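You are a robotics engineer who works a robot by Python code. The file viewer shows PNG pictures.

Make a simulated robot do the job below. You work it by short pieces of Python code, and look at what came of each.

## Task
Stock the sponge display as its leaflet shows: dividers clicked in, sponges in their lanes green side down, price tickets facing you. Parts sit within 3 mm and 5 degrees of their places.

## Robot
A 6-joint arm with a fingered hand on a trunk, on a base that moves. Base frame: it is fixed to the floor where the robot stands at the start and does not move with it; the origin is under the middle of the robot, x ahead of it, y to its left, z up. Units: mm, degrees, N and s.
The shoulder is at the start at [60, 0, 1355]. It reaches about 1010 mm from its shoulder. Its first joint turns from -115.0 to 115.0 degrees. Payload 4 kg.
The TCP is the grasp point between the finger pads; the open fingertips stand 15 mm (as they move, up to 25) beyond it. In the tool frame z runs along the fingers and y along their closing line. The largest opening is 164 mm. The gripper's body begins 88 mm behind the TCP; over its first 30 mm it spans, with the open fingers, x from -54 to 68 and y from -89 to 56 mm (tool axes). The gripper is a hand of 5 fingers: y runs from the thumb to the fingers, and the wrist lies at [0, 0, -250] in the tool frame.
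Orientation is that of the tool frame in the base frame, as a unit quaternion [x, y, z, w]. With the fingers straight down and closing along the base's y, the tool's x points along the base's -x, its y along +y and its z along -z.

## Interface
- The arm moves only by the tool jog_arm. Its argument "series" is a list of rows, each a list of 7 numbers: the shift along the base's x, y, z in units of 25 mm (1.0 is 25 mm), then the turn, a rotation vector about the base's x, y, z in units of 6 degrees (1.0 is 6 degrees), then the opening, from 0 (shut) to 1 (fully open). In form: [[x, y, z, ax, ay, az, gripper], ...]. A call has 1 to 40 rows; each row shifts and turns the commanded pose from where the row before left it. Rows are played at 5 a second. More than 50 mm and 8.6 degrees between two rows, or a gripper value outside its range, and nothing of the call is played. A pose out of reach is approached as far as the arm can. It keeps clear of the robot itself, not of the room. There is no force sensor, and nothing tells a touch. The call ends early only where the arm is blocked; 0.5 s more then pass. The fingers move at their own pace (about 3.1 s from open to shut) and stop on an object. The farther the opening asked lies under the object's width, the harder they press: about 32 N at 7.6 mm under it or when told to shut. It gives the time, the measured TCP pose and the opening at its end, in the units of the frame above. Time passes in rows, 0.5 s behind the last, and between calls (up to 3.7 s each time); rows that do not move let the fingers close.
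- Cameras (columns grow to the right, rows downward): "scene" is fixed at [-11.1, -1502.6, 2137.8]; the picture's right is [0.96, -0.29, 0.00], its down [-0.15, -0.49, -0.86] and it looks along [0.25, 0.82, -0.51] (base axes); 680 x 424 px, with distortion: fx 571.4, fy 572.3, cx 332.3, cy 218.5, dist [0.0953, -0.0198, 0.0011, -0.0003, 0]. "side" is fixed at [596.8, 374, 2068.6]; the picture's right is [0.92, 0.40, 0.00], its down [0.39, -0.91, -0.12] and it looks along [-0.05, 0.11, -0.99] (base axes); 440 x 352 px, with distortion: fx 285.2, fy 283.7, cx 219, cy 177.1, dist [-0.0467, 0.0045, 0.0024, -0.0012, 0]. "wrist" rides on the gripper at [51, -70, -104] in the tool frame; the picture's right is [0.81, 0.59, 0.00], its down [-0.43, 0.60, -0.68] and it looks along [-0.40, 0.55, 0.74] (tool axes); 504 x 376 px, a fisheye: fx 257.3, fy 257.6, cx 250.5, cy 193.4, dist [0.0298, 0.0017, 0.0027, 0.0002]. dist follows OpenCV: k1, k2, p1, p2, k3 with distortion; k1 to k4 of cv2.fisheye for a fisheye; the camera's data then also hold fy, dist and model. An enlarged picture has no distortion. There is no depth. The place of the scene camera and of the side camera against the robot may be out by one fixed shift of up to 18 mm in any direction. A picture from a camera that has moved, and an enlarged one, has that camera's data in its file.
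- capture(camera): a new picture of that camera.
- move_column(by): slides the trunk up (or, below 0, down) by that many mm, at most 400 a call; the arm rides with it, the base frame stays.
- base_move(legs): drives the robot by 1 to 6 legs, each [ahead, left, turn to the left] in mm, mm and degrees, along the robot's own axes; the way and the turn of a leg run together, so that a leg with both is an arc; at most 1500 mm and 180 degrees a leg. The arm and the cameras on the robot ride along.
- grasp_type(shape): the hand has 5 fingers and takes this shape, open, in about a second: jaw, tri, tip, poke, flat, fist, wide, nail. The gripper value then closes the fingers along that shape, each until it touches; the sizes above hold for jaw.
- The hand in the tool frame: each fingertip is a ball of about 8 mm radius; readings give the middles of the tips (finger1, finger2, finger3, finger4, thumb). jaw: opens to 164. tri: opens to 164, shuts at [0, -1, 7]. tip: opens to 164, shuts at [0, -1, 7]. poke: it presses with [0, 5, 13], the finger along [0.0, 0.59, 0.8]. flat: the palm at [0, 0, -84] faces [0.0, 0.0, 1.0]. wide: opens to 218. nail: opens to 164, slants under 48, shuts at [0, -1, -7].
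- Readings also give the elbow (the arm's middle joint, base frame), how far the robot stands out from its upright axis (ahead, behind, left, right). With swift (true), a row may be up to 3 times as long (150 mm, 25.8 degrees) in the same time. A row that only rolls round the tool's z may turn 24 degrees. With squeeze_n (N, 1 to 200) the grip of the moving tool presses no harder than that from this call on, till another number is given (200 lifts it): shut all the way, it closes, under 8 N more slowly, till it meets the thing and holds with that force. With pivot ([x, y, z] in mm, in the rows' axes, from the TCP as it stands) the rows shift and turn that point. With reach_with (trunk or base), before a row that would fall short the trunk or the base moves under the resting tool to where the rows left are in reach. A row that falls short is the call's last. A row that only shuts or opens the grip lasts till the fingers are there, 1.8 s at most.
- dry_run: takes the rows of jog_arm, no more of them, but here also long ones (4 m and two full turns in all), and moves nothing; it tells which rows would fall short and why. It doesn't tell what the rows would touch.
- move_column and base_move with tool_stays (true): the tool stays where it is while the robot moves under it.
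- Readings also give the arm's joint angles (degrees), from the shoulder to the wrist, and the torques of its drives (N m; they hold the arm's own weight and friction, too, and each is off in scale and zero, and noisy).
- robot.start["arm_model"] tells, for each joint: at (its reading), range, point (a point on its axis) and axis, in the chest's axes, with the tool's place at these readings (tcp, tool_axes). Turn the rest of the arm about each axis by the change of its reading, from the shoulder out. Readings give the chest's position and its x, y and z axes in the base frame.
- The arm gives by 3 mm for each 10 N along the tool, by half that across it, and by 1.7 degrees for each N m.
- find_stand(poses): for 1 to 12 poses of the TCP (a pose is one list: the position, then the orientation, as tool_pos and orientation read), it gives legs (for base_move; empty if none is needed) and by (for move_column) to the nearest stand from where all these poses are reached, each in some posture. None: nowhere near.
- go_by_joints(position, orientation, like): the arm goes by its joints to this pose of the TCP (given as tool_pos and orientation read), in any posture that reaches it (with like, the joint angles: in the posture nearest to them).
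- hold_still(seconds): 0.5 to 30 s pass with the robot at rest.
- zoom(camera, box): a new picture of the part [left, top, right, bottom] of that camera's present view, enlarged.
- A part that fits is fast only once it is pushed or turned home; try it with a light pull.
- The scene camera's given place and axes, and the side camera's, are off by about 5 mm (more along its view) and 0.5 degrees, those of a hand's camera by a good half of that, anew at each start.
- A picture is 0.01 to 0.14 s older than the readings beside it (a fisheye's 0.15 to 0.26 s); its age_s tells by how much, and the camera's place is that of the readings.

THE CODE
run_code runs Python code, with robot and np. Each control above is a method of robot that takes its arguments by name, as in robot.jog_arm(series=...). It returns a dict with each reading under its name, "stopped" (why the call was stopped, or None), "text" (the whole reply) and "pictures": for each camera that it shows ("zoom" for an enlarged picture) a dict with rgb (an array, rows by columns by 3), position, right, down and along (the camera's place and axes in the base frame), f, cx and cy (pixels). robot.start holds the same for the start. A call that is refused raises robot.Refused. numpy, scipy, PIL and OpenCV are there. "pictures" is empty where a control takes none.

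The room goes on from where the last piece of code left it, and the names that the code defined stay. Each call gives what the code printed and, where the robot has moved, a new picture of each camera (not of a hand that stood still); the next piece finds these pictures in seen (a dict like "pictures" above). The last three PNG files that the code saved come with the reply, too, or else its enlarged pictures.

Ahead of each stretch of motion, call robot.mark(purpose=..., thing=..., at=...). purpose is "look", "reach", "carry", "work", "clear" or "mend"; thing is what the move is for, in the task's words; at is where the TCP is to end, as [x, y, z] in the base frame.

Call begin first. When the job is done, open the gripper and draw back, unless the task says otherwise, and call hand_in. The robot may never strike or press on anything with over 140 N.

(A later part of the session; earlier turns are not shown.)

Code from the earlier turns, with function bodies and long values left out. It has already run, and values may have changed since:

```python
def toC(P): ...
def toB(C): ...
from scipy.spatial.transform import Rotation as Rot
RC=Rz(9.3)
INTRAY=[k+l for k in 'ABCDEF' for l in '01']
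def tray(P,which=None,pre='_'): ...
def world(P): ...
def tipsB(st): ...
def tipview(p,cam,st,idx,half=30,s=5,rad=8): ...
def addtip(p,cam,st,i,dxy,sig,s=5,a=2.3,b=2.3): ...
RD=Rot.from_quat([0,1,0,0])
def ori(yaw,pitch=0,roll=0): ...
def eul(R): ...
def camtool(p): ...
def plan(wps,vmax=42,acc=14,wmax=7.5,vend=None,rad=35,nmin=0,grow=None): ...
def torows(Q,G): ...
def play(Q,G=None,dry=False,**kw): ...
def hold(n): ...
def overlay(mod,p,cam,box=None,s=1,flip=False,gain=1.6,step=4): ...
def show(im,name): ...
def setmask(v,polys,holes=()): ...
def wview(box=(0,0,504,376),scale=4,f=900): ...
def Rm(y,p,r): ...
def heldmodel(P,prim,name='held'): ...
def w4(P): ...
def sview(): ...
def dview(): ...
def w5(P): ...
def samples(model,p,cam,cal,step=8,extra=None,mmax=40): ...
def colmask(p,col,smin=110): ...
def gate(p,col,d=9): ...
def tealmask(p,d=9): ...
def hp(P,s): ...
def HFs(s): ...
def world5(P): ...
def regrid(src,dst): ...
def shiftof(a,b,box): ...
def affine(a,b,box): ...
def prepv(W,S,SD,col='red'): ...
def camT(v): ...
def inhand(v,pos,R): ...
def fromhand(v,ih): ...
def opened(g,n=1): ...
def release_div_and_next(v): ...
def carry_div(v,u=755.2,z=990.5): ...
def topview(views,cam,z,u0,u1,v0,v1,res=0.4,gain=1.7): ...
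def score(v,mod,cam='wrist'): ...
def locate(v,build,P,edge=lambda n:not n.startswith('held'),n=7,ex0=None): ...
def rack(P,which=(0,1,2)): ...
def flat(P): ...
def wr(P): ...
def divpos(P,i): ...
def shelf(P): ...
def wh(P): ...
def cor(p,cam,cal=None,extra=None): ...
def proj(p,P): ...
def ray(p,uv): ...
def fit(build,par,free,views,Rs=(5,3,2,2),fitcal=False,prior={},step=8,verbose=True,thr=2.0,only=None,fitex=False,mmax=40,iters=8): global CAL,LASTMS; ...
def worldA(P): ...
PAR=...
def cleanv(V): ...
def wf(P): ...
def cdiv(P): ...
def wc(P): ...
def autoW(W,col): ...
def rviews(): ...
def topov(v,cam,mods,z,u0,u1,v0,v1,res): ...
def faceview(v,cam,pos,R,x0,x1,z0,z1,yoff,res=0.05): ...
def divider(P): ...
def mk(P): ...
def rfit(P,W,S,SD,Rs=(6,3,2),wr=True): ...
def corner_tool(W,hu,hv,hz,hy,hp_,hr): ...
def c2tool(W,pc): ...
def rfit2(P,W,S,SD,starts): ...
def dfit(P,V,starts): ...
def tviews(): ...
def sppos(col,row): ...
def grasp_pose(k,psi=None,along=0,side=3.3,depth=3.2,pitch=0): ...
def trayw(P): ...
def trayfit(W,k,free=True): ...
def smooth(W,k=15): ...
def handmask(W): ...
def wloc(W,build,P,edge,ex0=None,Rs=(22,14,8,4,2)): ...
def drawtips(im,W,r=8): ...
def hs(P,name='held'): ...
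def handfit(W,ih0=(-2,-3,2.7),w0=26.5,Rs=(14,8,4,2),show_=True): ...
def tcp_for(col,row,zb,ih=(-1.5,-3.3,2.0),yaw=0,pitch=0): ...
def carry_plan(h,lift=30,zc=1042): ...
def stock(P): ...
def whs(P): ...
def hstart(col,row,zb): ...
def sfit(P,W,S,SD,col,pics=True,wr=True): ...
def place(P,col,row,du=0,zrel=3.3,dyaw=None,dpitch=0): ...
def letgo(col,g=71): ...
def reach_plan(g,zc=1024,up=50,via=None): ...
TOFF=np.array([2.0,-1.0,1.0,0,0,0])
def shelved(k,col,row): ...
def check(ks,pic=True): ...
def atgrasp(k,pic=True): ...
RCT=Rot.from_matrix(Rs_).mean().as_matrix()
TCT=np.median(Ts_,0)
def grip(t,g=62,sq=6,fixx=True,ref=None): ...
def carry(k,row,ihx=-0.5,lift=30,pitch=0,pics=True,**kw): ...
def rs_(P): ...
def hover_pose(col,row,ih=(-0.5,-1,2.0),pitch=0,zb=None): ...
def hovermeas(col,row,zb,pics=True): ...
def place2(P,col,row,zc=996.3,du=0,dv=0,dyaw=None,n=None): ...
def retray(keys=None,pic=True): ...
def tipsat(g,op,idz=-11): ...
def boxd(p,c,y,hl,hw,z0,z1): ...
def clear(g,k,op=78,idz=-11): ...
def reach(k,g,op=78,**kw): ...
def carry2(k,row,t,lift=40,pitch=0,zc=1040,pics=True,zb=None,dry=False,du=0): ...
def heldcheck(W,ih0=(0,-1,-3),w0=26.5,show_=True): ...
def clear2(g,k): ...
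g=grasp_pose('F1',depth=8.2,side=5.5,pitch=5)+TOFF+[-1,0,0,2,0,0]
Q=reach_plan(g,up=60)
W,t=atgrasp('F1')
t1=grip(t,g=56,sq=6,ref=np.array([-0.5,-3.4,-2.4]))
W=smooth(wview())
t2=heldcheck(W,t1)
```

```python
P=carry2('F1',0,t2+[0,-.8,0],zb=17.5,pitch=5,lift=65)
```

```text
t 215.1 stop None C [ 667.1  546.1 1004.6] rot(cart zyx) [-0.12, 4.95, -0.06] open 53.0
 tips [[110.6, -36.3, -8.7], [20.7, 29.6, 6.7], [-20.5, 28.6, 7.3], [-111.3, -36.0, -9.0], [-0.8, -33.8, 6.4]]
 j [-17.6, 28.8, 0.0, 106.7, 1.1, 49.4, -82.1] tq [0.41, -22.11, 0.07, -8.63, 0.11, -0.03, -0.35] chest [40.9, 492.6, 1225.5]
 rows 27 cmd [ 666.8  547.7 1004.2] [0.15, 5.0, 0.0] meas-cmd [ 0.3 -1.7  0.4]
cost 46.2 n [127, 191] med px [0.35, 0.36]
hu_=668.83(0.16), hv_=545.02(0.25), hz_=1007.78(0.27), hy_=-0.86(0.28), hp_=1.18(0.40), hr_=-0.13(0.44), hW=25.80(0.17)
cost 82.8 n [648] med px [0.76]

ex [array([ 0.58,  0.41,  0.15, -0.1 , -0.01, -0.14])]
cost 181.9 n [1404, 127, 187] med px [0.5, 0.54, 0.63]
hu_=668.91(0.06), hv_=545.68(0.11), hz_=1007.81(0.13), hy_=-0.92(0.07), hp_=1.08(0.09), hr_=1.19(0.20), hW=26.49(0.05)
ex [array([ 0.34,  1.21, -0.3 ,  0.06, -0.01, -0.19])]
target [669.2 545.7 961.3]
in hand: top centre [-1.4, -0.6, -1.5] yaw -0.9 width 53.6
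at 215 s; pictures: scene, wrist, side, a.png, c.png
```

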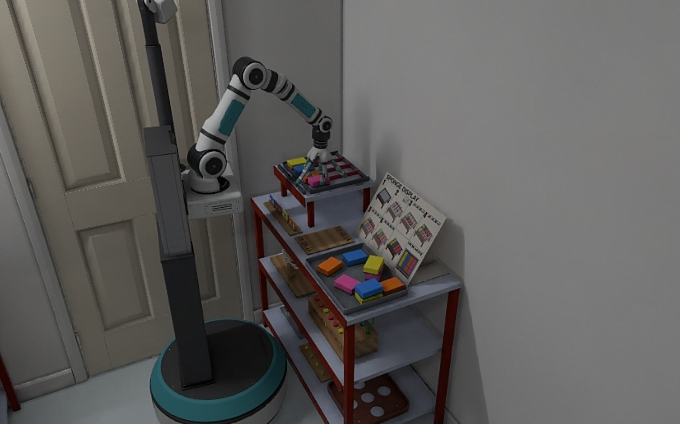

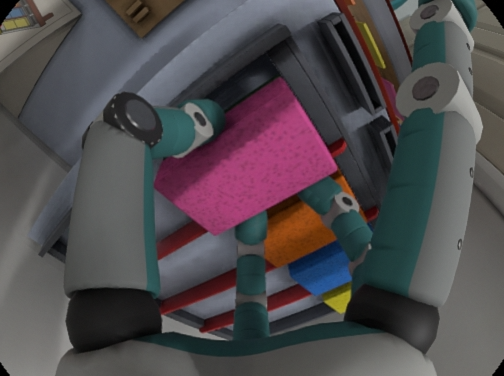

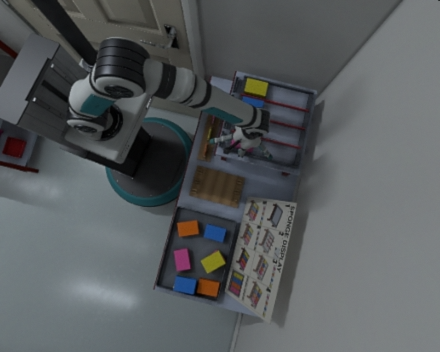

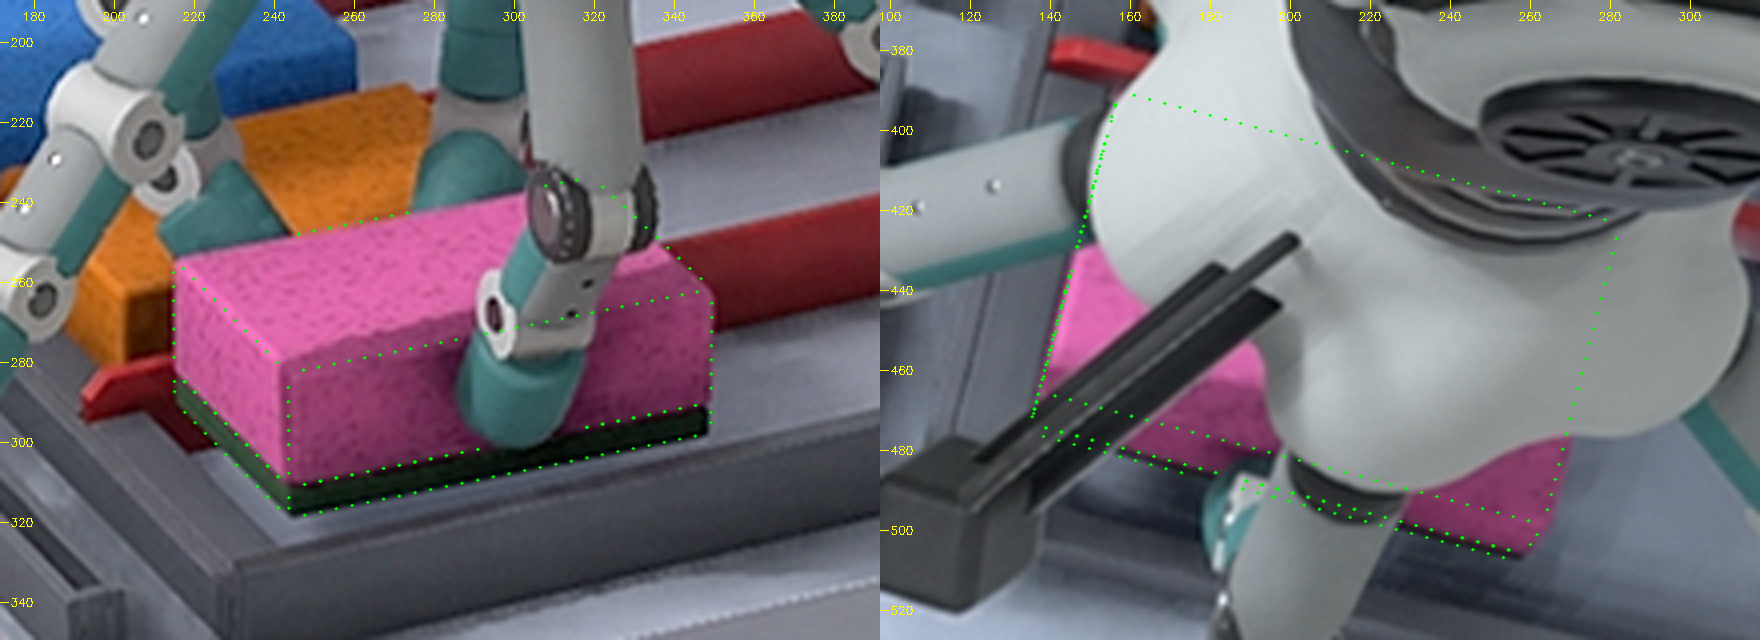

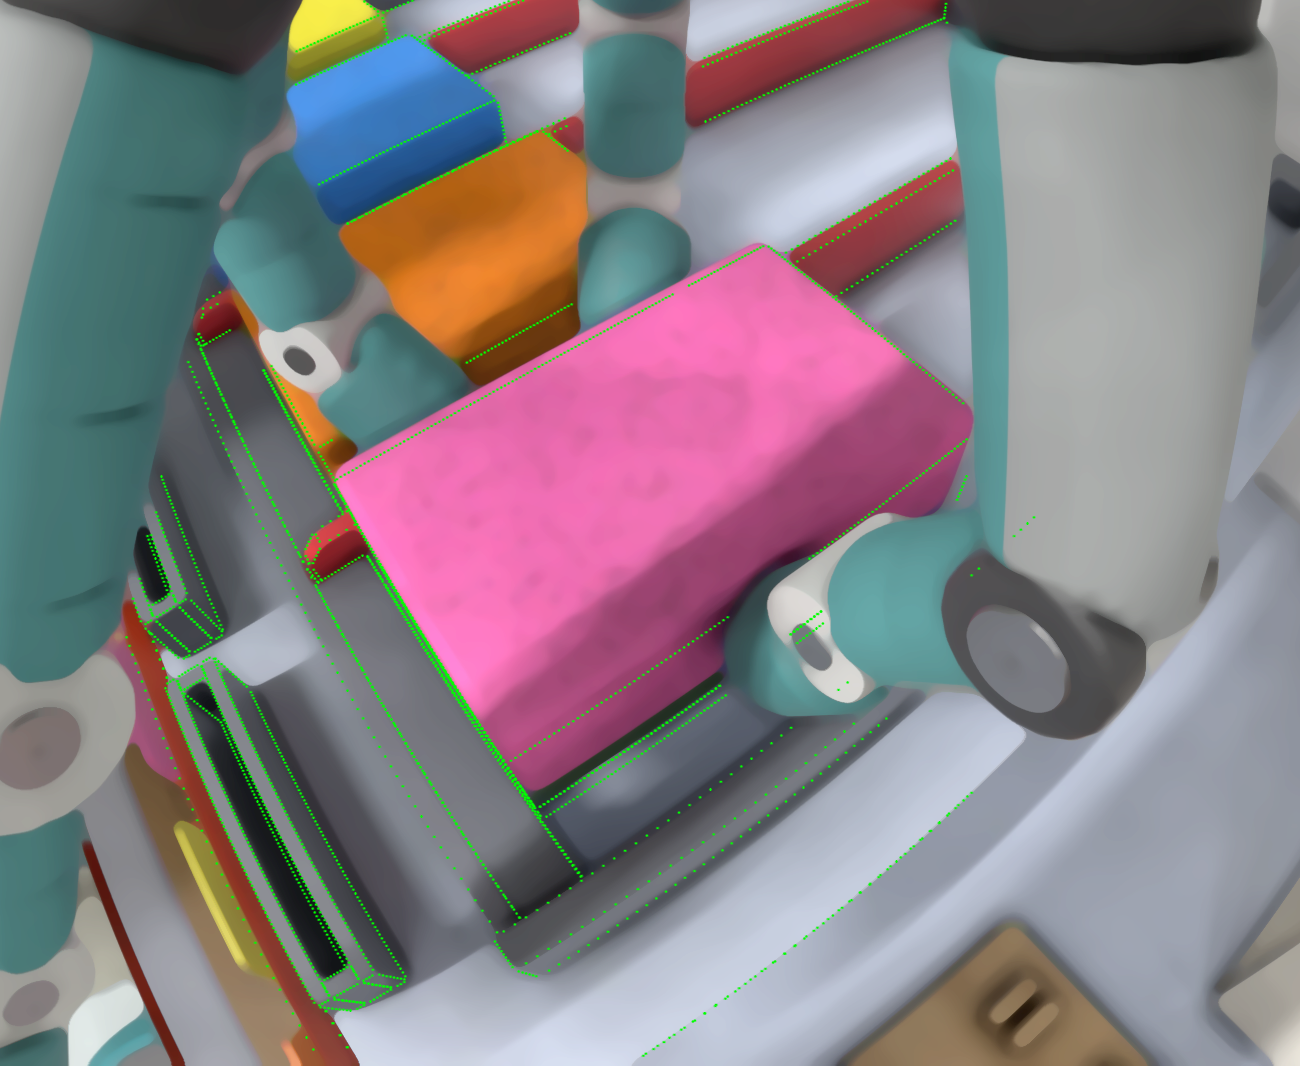

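```python
r=place2(P,'pink',0,du=0.2,dv=0.3,zc=997.0)
r=letgo('pink')
shelved('F1','pink',0)
S,SD=check(['F1','B1'])
S,SD=retray(pic=False); show(overlay(tray(PAR),SD,'side',None,1.5),'a.png')
for psi in (42.6,-137):
    g=grasp_pose('D1',psi=psi,depth=8.7,side=3.4)+[.5,1.5,1,0,0,0]; print(g); clear2(g,'D1')
```

```text
correction [ 0.9  1.  -7.2] 0.69 drop 10.3
t 216.1 stop None C [667.9 547.2 996.9] rot(cart zyx) [0.46, 5.07, -0.03] open 53.0
 tips [[110.6, -36.3, -8.7], [20.7, 29.6, 6.7], [-20.5, 28.6, 7.3], [-111.3, -36.0, -9.0], [-0.8, -33.8, 6.4]]
 j [-17.7, 29.6, 0.0, 106.5, 1.0, 48.8, -82.6] tq [-0.13, -21.32, 0.09, -9.19, 0.11, -0.03, -0.29] chest [40.9, 492.7, 1225.5]
 rows 3 cmd [667.7 548.7 997. ] [0.84, 5.0, 0.0] meas-cmd [ 0.2 -1.6 -0.1]
t 217.7 stop None C [667.9 547.2 996.9] rot(cart zyx) [0.46, 5.07, -0.03] open 69.0
 tips [[113.0, -36.9, -11.0], [25.1, 35.3, 6.7], [-25.0, 34.9, 7.2], [-113.3, -37.3, -10.9], [0.0, -42.7, 6.5]]
 j [-17.7, 29.6, 0.0, 106.5, 1.0, 48.8, -82.6] tq [0.46, -21.72, 0.03, -9.06, 0.07, 0.07, -0.34] chest [40.9, 492.7, 1225.5]
 rows 1 cmd [667.7 548.7 997. ] [0.84, 5.0, 0.0] meas-cmd [ 0.2 -1.6 -0.1]
F1 ('pink', 0) du -1.3 dv 0.2 dyaw -0.2
B1 ('orange', 0) du 0.5 dv 0.5 dyaw -0.1
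A0 orange [533.5, 165.5, 21.8] d [0.1, 0.0, -0.0]
B0 blue [648.8, 173.2, -1.6] d [-0.3, -0.4, -0.1]
C0 pink [542.3, 33.5, 113.6] d [-0.0, 0.0, -0.0]
D0 pink [671.6, 58.9, 49.5] d [-0.0, 0.0, -0.1]
D1 yellow [670.0, 60.1, 42.7] d [-0.0, -0.0, 0.0]
E0 yellow [578.8, -61.5, -4.1] d [0.9, 0.3, 0.2]
E1 blue [580.7, -56.8, 2.4] d [2.7, 1.2, 0.6]
F0 orange [676.2, -51.3, 2.0] d [0.2, -0.0, -0.3]
[668.2  64.1 863.7  42.7   0.    0. ]
   thumb [698.  31. 856.] [('D1', 4.2), ('D0', 14.6), ('wu+', 29.7)]
   f+ [620.  74. 856.] [('D1', 7.8), ('D0', 20.9), ('C0', 54.4)]
   f- [661. 112. 856.] [('D1', 7.8), ('D0', 16.6), ('B0', 30.2)]
   idle+ [608. -37. 874.] [('E1', 0.8), ('E0', 29.8), ('F0', 37.5)]
   idle- [773. 115. 874.] [('leaflet', 8.8), ('wu+', 51.2), ('D1', 63.2)]
   crept [613. -30. 864.] [('E1', -8.8), ('E0', 20.7)]
   crept [764. 110. 864.] [('D1', 52.6), ('D0', 55.8)]
[ 672.8   59.1  863.7 -137.3    0.     0. ]
   thumb [639.  95. 856.] [('D1', 9.9), ('D0', 20.1), ('B0', 46.2)]
   f+ [717.  51. 856.] [('D1', 2.1), ('D0', 15.1), ('wu+', 18.1)]
   f- [676.  13. 856.] [('D1', 2.1), ('D0', 12.8), ('F0', 33.3)]
   idle+ [729. 162. 874.] [('wu+', 33.7), ('B0', 45.7), ('leaflet', 47.3)]
   idle- [564.  11. 874.] [('C0', 29.8), ('E1', 32.5), ('E0', 48.7)]
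   crept [724. 155. 864.] [('B0', 35.6), ('D1', 53.8)]
   crept [573.  15. 864.] [('C0', 20.2), ('E1', 35.9)]
at 218 s; pictures: scene, wrist, side, b.png, a.png
```

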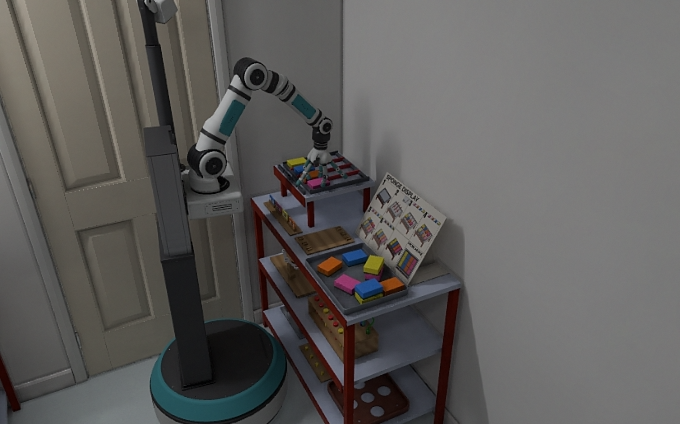

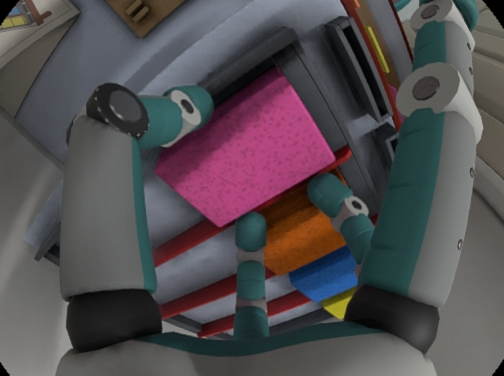

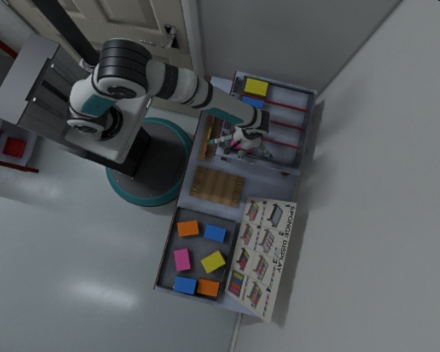

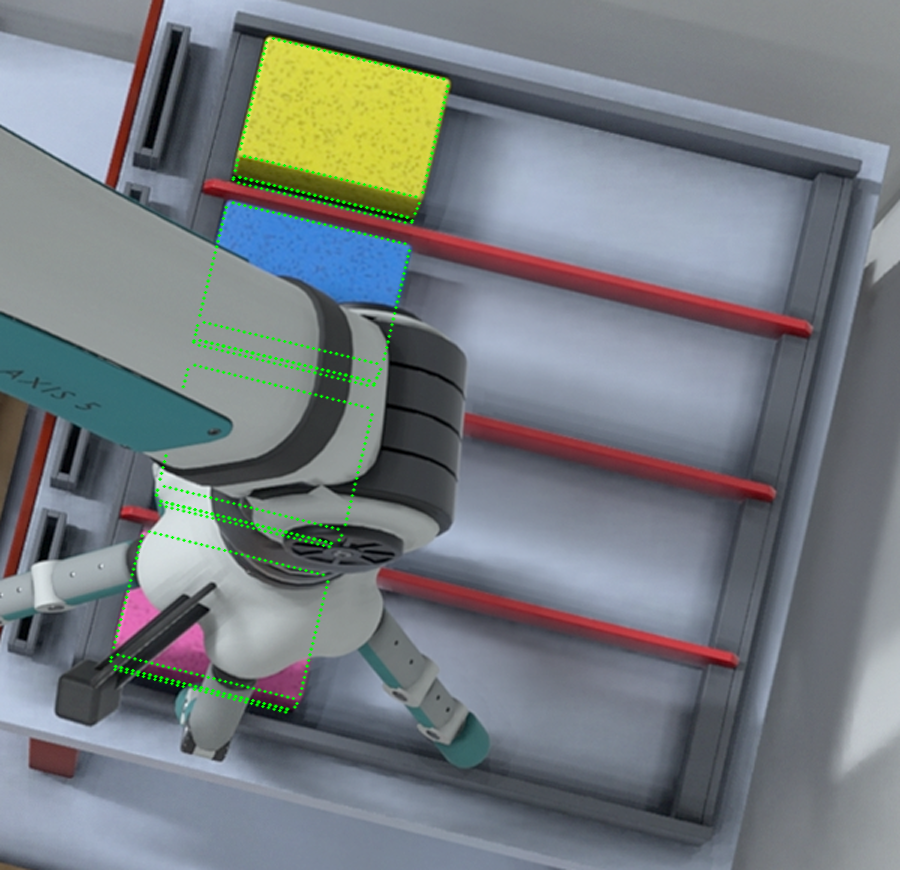

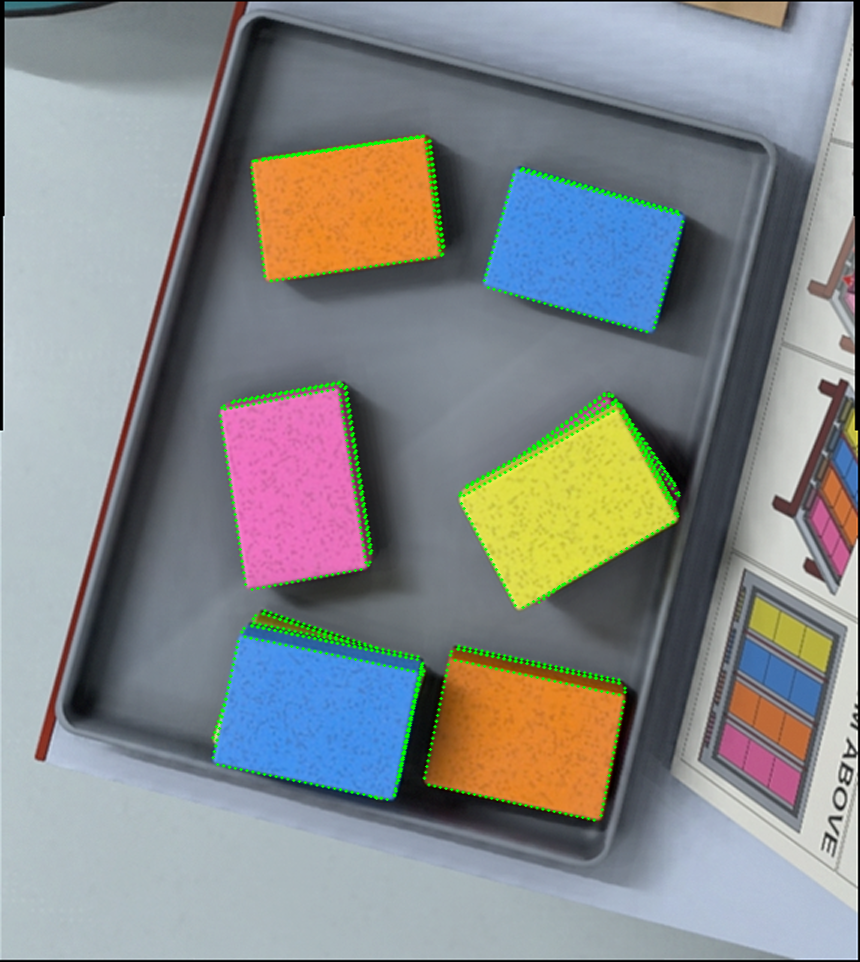

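```python
TOFF=np.array([.8,2,.6,0,0,0])
g=grasp_pose('D1',psi=-137,depth=8.7,side=3.8)+TOFF; print(g); clear2(g,'D1')
Q=reach_plan(g,up=55); print(np.round(Q)); play(Q,dry=True)
r=reach('D1',g,op=82,up=55)
W,t=atgrasp('D1')
```

```text
[ 673.4   59.3  863.3 -137.3    0.     0. ]
   thumb [641.  92. 856.] [('D1', 6.6), ('D0', 18.0), ('B0', 48.7)]
   f+ [719.  48. 856.] [('D1', 5.3), ('D0', 16.8), ('wu+', 17.5)]
   f- [678.  11. 856.] [('D1', 5.3), ('D0', 13.7), ('F0', 30.9)]
   idle+ [731. 160. 874.] [('wu+', 33.7), ('leaflet', 45.8), ('B0', 47.1)]
   idle- [566.   8. 874.] [('E1', 29.7), ('C0', 29.8), ('E0', 46.8)]
   crept [725. 152. 864.] [('B0', 37.1), ('D1', 53.0)]
   crept [575.  13. 864.] [('C0', 20.2), ('E1', 33.0)]
[[ 668.  549. 1006.    1.    5.    0.]
 [ 668.  541. 1022.   -1.    5.    0.]
 [ 668.  521. 1024.   -7.    5.    0.]
 [ 668.  495. 1024.  -14.    4.    0.]
 [ 669.  469. 1024.  -22.    4.    0.]
 [ 669.  443. 1023.  -29.    4.    0.]
 [ 669.  417. 1020.  -36.    4.    0.]
 [ 670.  391. 1016.  -44.    3.    0.]
 [ 670.  365. 1010.  -51.    3.    0.]
 [ 670.  339. 1004.  -58.    3.    0.]
 [ 670.  313.  997.  -66.    3.    0.]
 [ 671.  287.  989.  -73.    2.    0.]
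 [ 671.  261.  981.  -80.    2.    0.]
 [ 671.  235.  973.  -88.    2.    0.]
 [ 672.  209.  965.  -95.    2.    0.]
 [ 672.  183.  957. -102.    1.    0.]
 [ 672.  157.  949. -110.    1.    0.]
 [ 673.  131.  941. -117.    1.    0.]
 [ 673.  106.  933. -124.    0.    0.]
 [ 673.   85.  926. -130.    0.    0.]
 [ 673.   68.  914. -135.    0.    0.]
 [ 673.   60.  894. -137.    0.    0.]
 [ 673.   59.  878. -137.    0.    0.]
 [ 673.   59.  868. -137.    0.    0.]
 [ 673.   59.  863. -137.    0.    0.]]
25 every row is in reach
fingertips at the last pose, as now bent (base frame): [[697.0, 277.0, 874.0], [699.0, 163.0, 856.0], [668.0, 124.0, 856.0], [557.0, 99.0, 874.0], [622.0, 192.0, 856.0]]
t 223.8 stop None C [674.6  57.9 864. ] rot(cart zyx) [-137.35, 0.0, 0.0] open 81.0
 tips [[111.0, -36.4, -9.2], [29.6, 40.2, 7.3], [-29.4, 39.3, 6.1], [-111.9, -37.1, -10.1], [0.0, -49.4, 6.6]]
 j [30.6, 59.9, 0.0, 74.2, 0.1, 45.8, 7.7] tq [0.02, -29.43, 0.36, -9.22, 0.0, -0.13, -0.3] chest [40.7, 489.2, 1225.0]
 rows 26 cmd [673.4  59.3 863.3] [-137.33, 0.0, 0.0] meas-cmd [ 1.2 -1.4  0.7]
cost 170.4 n [1038] med px [0.93]

ex [array([ 2.2 , -1.14, -0.02,  0.23, -0.15, -0.12])]
sponge top centre in tool [-0.8 -1.1 -1.7]
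at 224 s; pictures: scene, wrist, side, c.png
```

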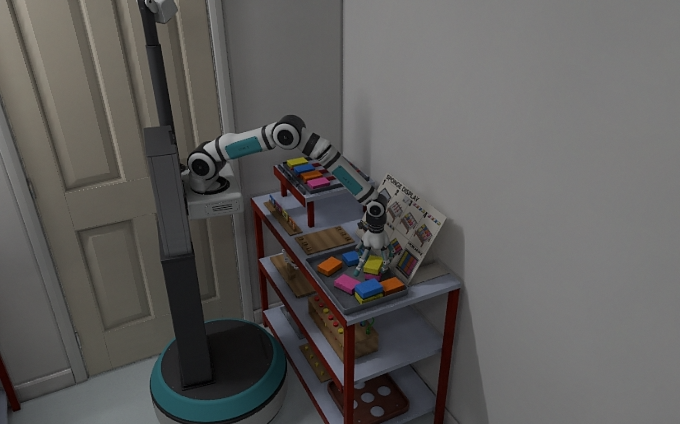

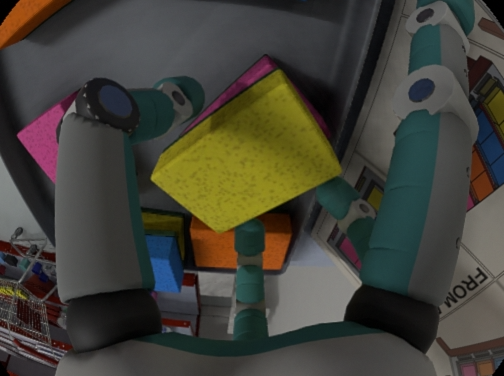

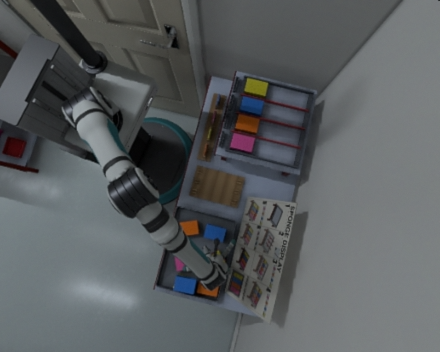

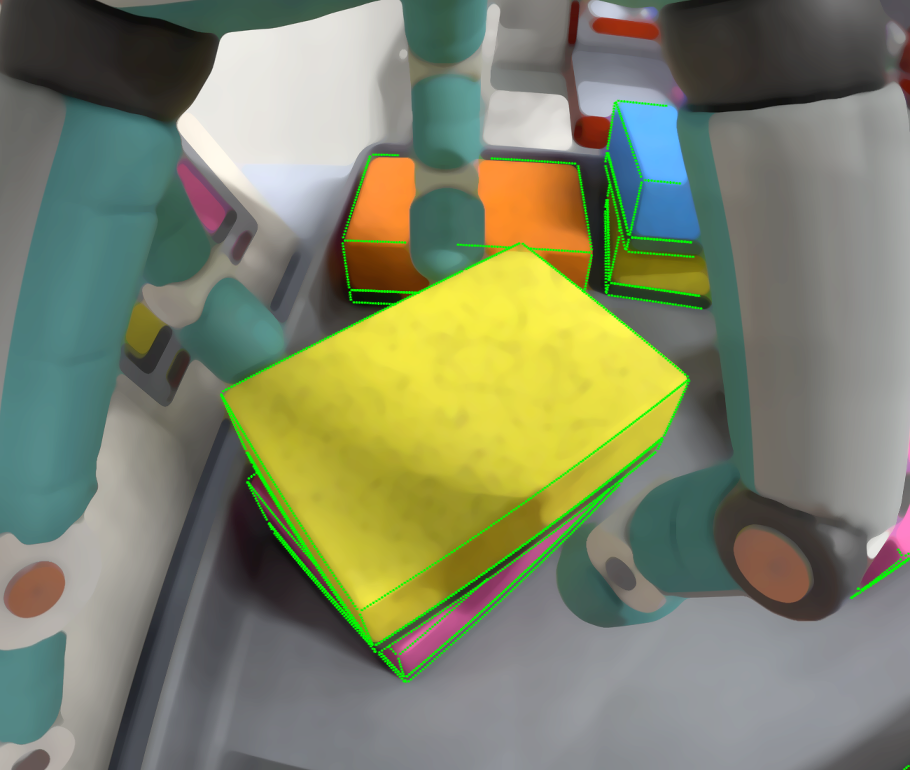

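```python
t1=grip(t,g=56,sq=6,ref=np.array([-0.8,-1.6,-2.2]))
W=smooth(wview()); t2=heldcheck(W,t1)
carry2('D1',1,t2+[0,-.8,0.3],lift=45,dry=True)
```

```text
t 225.7 stop None C [674.1  57.1 862.6] rot(cart zyx) [-137.35, 0.0, 0.0] open 61.3
 tips [[104.4, -34.5, -3.1], [22.2, 31.6, 5.6], [-21.3, 30.5, 5.6], [-106.0, -35.0, -5.3], [0.3, -36.5, 4.9]]
 j [30.7, 60.1, 0.0, 73.9, 0.1, 45.9, 7.7] tq [0.14, -29.43, 0.26, -9.25, 0.13, -0.01, -0.34] chest [40.7, 489.1, 1225.0]
 rows 2 cmd [673.8  59.  862.8] [-137.33, 0.0, 0.0] meas-cmd [ 0.3 -1.8 -0.2]
in hand: top centre [-1.3, -0.9, -3.7] yaw -0.3 width 53.3
[[ 674.   59.  864. -137.    0.    0.]
 [ 674.   59.  868. -137.    0.    0.]
 [ 674.   59.  881. -137.    0.    0.]
 [ 674.   62.  899. -137.    0.    0.]
 [ 676.   80.  917. -132.    0.    0.]
 [ 679.  109.  931. -126.    0.    0.]
 [ 683.  140.  946. -118.    0.    0.]
 [ 686.  171.  961. -111.    0.    0.]
 [ 690.  202.  976. -103.    0.    0.]
 [ 693.  234.  990.  -96.    0.    0.]
 [ 697.  266. 1004.  -88.    0.    0.]
 [ 700.  299. 1016.  -81.    0.    0.]
 [ 704.  334. 1025.  -74.    0.    0.]
 [ 708.  368. 1031.  -68.    0.    0.]
 [ 712.  404. 1035.  -61.    0.    0.]
 [ 715.  439. 1037.  -55.    0.    0.]
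 [ 719.  474. 1037.  -50.    0.    0.]
 [ 723.  510. 1038.  -44.    0.    0.]
 [ 727.  545. 1038.  -38.    0.    0.]
 [ 731.  580. 1038.  -33.    0.    0.]
 [ 735.  616. 1039.  -27.    0.    0.]
 [ 739.  651. 1039.  -21.    0.    0.]
 [ 743.  687. 1039.  -15.    0.    0.]
 [ 746.  720. 1039.  -10.    0.    0.]
 [ 749.  747. 1040.   -6.    0.    0.]
 [ 752.  768. 1039.   -2.    0.    0.]
 [ 753.  782. 1033.    0.    0.    0.]
 [ 753.  783. 1024.    0.    0.    0.]
 [ 753.  783. 1020.    0.    0.    0.]
 [ 753.  783. 1020.    0.    0.    0.]]
30 every row is in reach
fingertips at the last pose, as now bent (base frame): [[520.0, 842.0, 1022.0], [590.0, 919.0, 1013.0], [633.0, 925.0, 1013.0], [727.0, 875.0, 1024.0], [623.0, 856.0, 1013.0]]
at 226 s; pictures: scene, wrist, side, c.png
```

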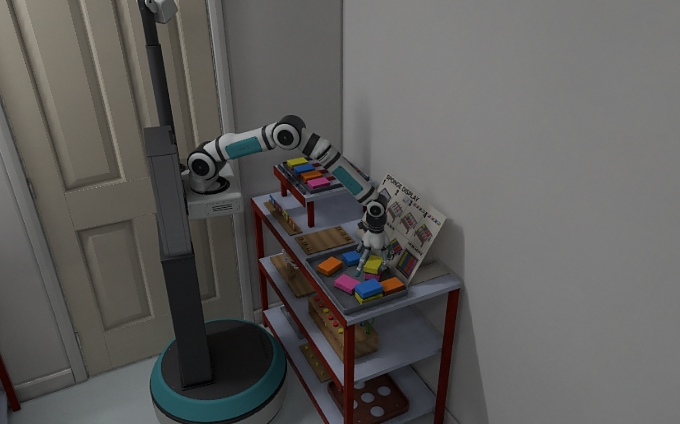

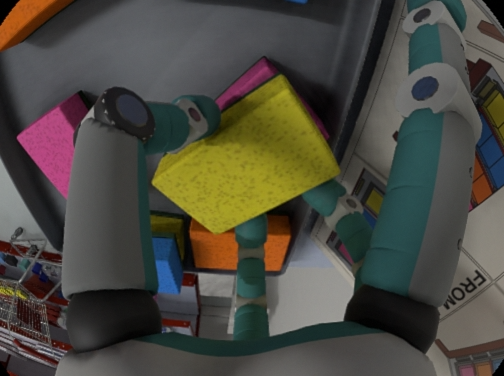

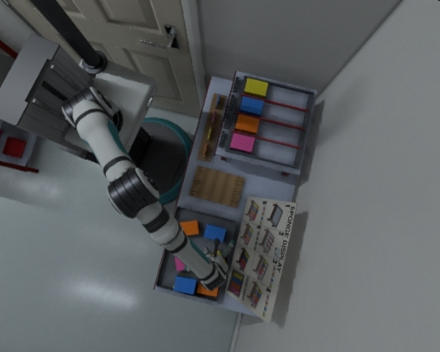

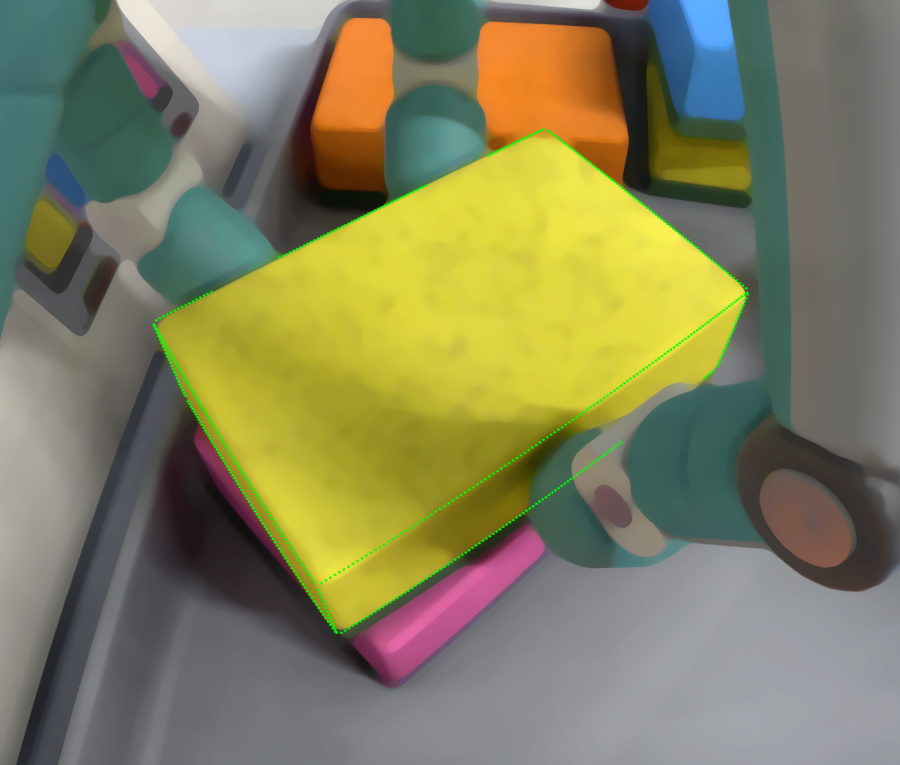

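```python
P=carry2('D1',1,t2+[0,-.8,0.3],lift=45,zb=33)
```

```text
t 232.9 stop None C [ 753.2  781.3 1020.6] rot(cart zyx) [-0.35, -0.01, 0.11] open 54.8
 tips [[108.6, -35.6, -7.0], [20.6, 29.0, 5.9], [-19.9, 28.5, 7.7], [-107.2, -34.9, -4.6], [0.3, -35.2, 6.4]]
 j [-37.4, 46.3, 0.0, 73.7, 0.2, 59.8, -61.4] tq [0.2, -27.45, 0.24, -10.48, 0.12, -0.07, -0.36] chest [40.5, 493.6, 1225.1]
 rows 30 cmd [ 753.2  783.1 1020.2] [0.15, 0.0, 0.0] meas-cmd [-0.  -1.8  0.4]
cost 33.2 n [158, 145] med px [0.33, 0.54]
hu_=755.57(0.18), hv_=780.64(0.38), hz_=1024.05(0.24), hy_=-0.67(0.28), hp_=0.57(0.34), hr_=0.97(0.44), hW=26.41(0.28)
cost 52.1 n [378] med px [0.75]

ex [array([ 3.11,  0.45, -0.16,  0.01, -0.18, -0.37])]
cost 116.7 n [723, 159, 146] med px [0.63, 0.34, 0.4]
hu_=755.10(0.14), hv_=780.77(0.21), hz_=1024.51(0.21), hy_=-0.38(0.16), hp_=0.93(0.23), hr_=1.62(0.25), hW=26.88(0.10)
ex [array([ 2.99,  0.45,  0.05,  0.01, -0.22, -0.36])]
target [755.9 780.8 961.3]
in hand: top centre [-1.1, -0.3, -2.7] yaw -0.9 width 52.8
at 233 s; pictures: scene, wrist, side, a.png, c.png
```

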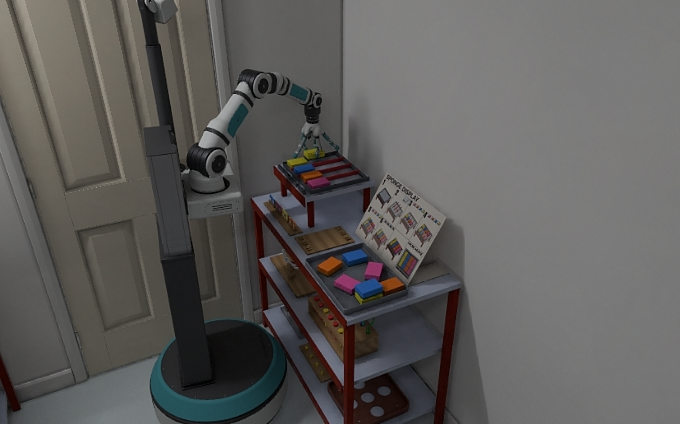

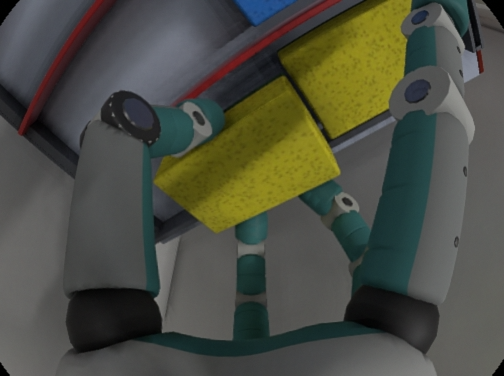

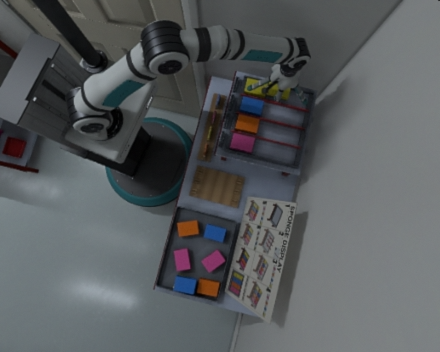

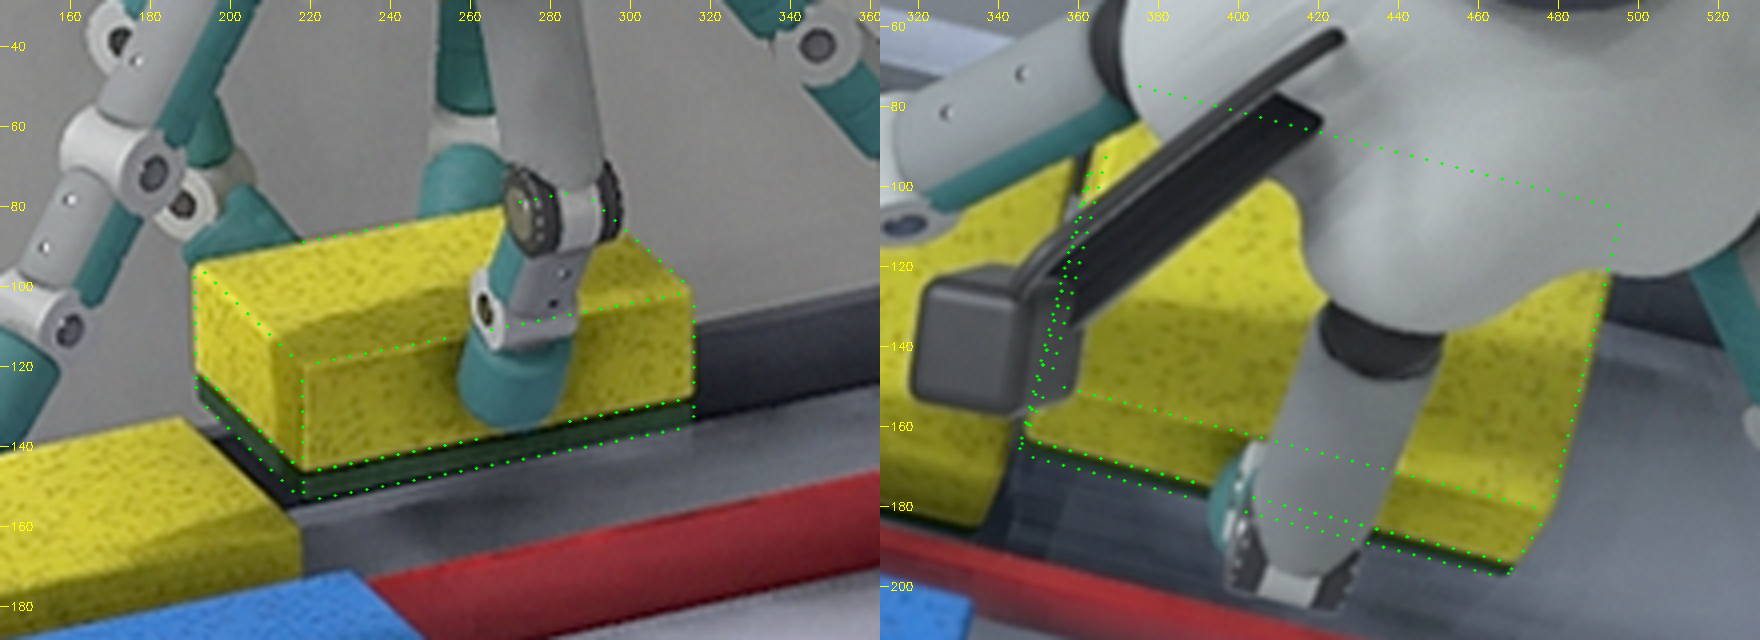

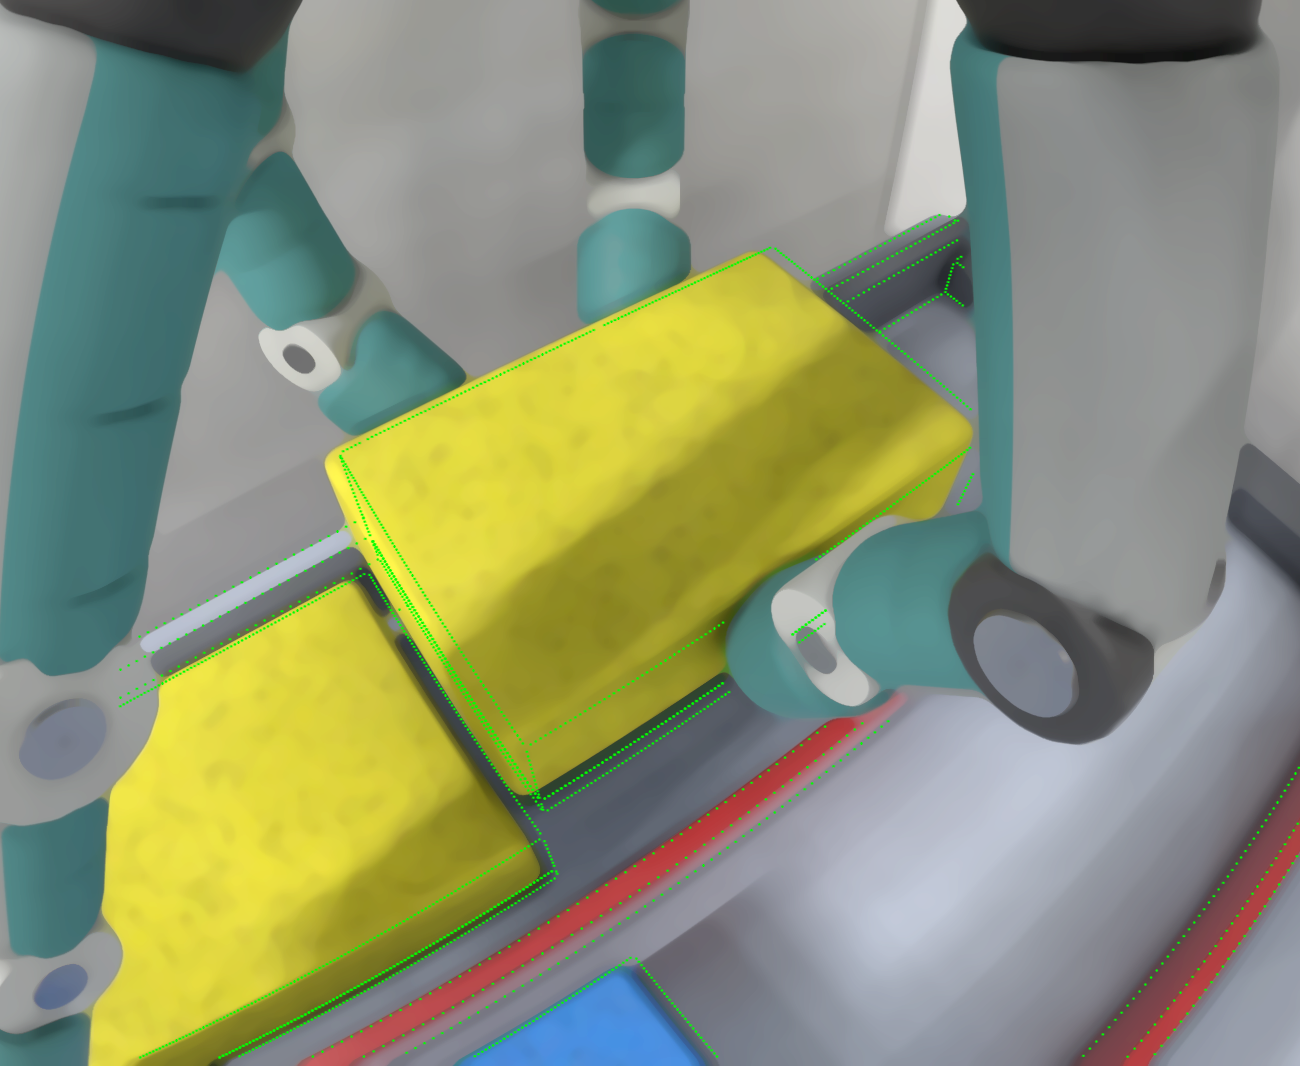

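```python
r=place2(P,'yellow',1,du=-0.3,dv=0.3,zc=996.2)
r=letgo('yellow')
shelved('D1','yellow',1)
S,SD=check(['D1','C1'])
S,SD=retray(pic=False)
g=grasp_pose('E1',depth=8.7,side=3.0)+TOFF; print(g); clear2(g,'E1')
```

```text
correction [  0.2   0.2 -24. ] 0.5 drop 9.7
t 234.3 stop None C [753.5 779.6 995.6] rot(cart zyx) [0.22, 0.1, 0.12] open 54.8
 tips [[108.6, -35.6, -7.0], [20.6, 29.0, 5.9], [-19.9, 28.5, 7.7], [-107.2, -34.9, -4.6], [0.3, -35.2, 6.4]]
 j [-37.4, 48.3, 0.0, 74.0, 0.2, 57.5, -61.9] tq [0.28, -27.48, 0.19, -10.35, 0.07, -0.15, -0.34] chest [40.6, 493.6, 1225.1]
 rows 6 cmd [753.4 783.3 996.2] [0.65, 0.0, 0.0] meas-cmd [ 0.1 -3.7 -0.6]
t 235.6 stop None C [753.5 779.5 995.6] rot(cart zyx) [0.22, 0.1, 0.12] open 70.9
 tips [[111.6, -37.4, -9.4], [25.2, 34.3, 6.3], [-25.2, 35.6, 6.9], [-112.2, -37.2, -11.2], [0.7, -43.3, 5.8]]
 j [-37.4, 48.3, 0.0, 74.0, 0.2, 57.5, -61.9] tq [0.03, -28.04, 0.16, -10.3, 0.05, -0.03, -0.37] chest [40.6, 493.6, 1225.1]
 rows 1 cmd [753.4 783.3 996.2] [0.65, 0.0, 0.0] meas-cmd [ 0.1 -3.8 -0.6]
D1 ('yellow', 1) du -0.5 dv 0.0 dyaw -0.4
C1 ('yellow', 0) du -1.2 dv 0.9 dyaw -0.2
A0 orange [533.5, 165.5, 21.8] d [0.0, 0.0, -0.0]
B0 blue [648.8, 173.3, -1.6] d [-0.0, 0.1, 0.0]
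C0 pink [542.3, 33.5, 113.6] d [0.0, 0.0, 0.0]
D0 pink [669.9, 58.0, 49.5] d [-1.7, -0.9, 0.0]
E0 yellow [578.8, -61.4, -4.1] d [0.0, 0.0, -0.0]
E1 blue [580.8, -56.8, 2.4] d [0.0, 0.0, -0.0]
F0 orange [676.2, -51.3, 2.0] d [0.0, 0.0, -0.0]
[581.4 -51.8 863.3   2.4   0.    0. ]
   thumb [ 583. -101.  856.] [('E1', 7.4), ('E0', 14.7), ('wv-', 16.4)]
   f+ [551. -17. 856.] [('E1', 4.5), ('C0', 13.7), ('E0', 16.6)]
   f- [607. -15. 856.] [('E1', 4.5), ('E0', 20.6), ('F0', 26.7)]
   idle+ [470. -94. 874.] [('wu-', 34.7), ('wv-', 34.8), ('E1', 62.7)]
   idle- [694. -85. 874.] [('F0', 30.2), ('wv-', 37.8), ('wu+', 45.1)]
   crept [479. -92. 864.] [('E1', 53.1), ('E0', 54.6)]
   crept [684. -83. 864.] [('F0', 20.3), ('E1', 52.1)]
at 236 s; pictures: scene, wrist, side, b.png
```

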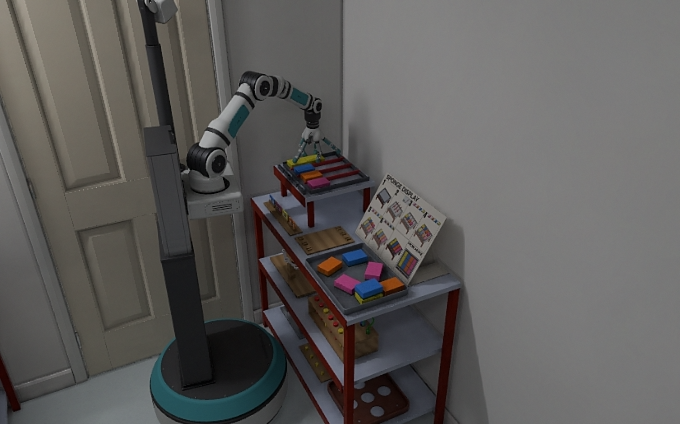

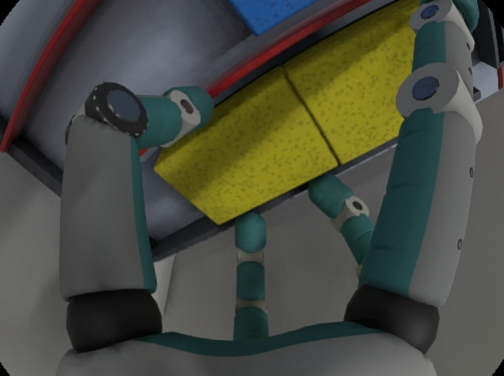

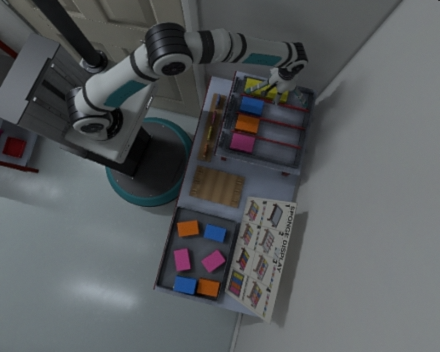

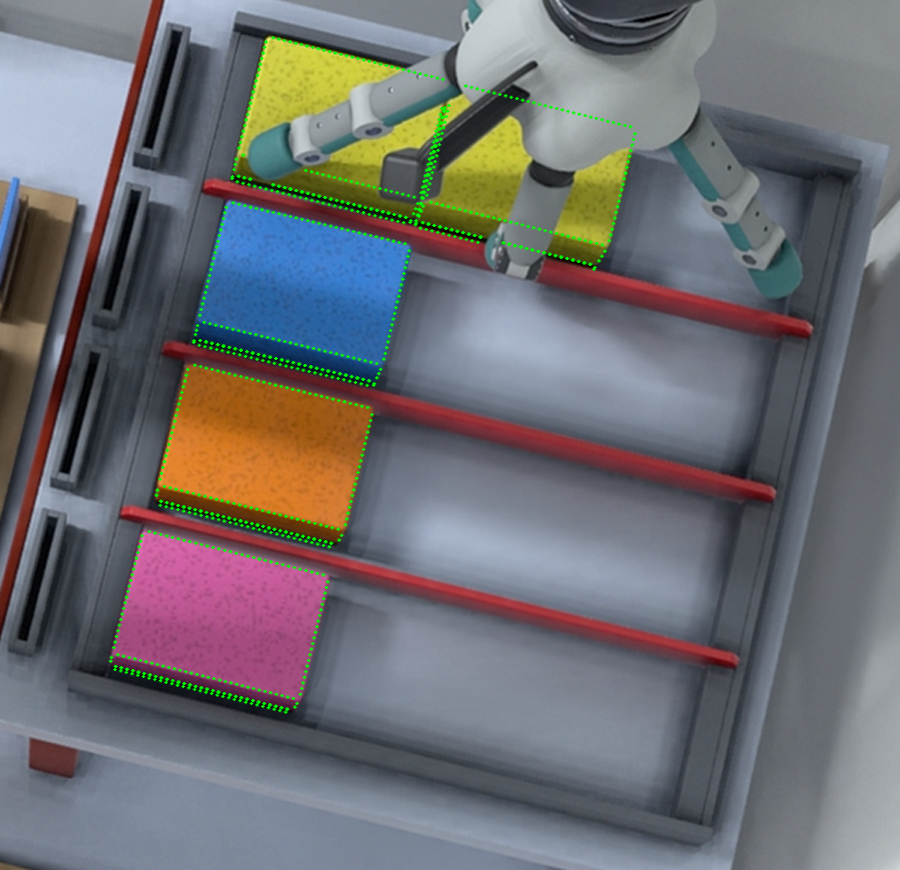

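```python
g=grasp_pose('E1',depth=8.7,side=3.0)+TOFF+[-.5,.3,0,0,0,0]
r=reach('E1',g,op=80,up=55)
W,t=atgrasp('E1')
```

```text
t 242.1 stop None C [582.  -53.1 863.6] rot(cart zyx) [2.29, -0.03, 0.34] open 80.1
 tips [[110.8, -36.2, -9.7], [27.8, 39.1, 6.3], [-28.0, 38.4, 6.5], [-112.2, -37.2, -11.2], [0.5, -48.5, 7.5]]
 j [43.3, 62.4, 0.0, 69.3, 0.3, 48.4, -144.9] tq [0.26, -30.3, 0.21, -9.58, -0.04, -0.18, -0.27] chest [41.0, 489.9, 1225.5]
 rows 28 cmd [580.9 -51.5 863.3] [2.37, 0.0, 0.0] meas-cmd [ 1.  -1.7  0.3]
cost 112.3 n [786] med px [0.8]

ex [array([-0.31, -1.05, -1.47,  0.09,  0.21,  0.28])]
sponge top centre in tool [-1.  -2.1 -2.7]
at 242 s; pictures: scene, wrist, side, c.png
```

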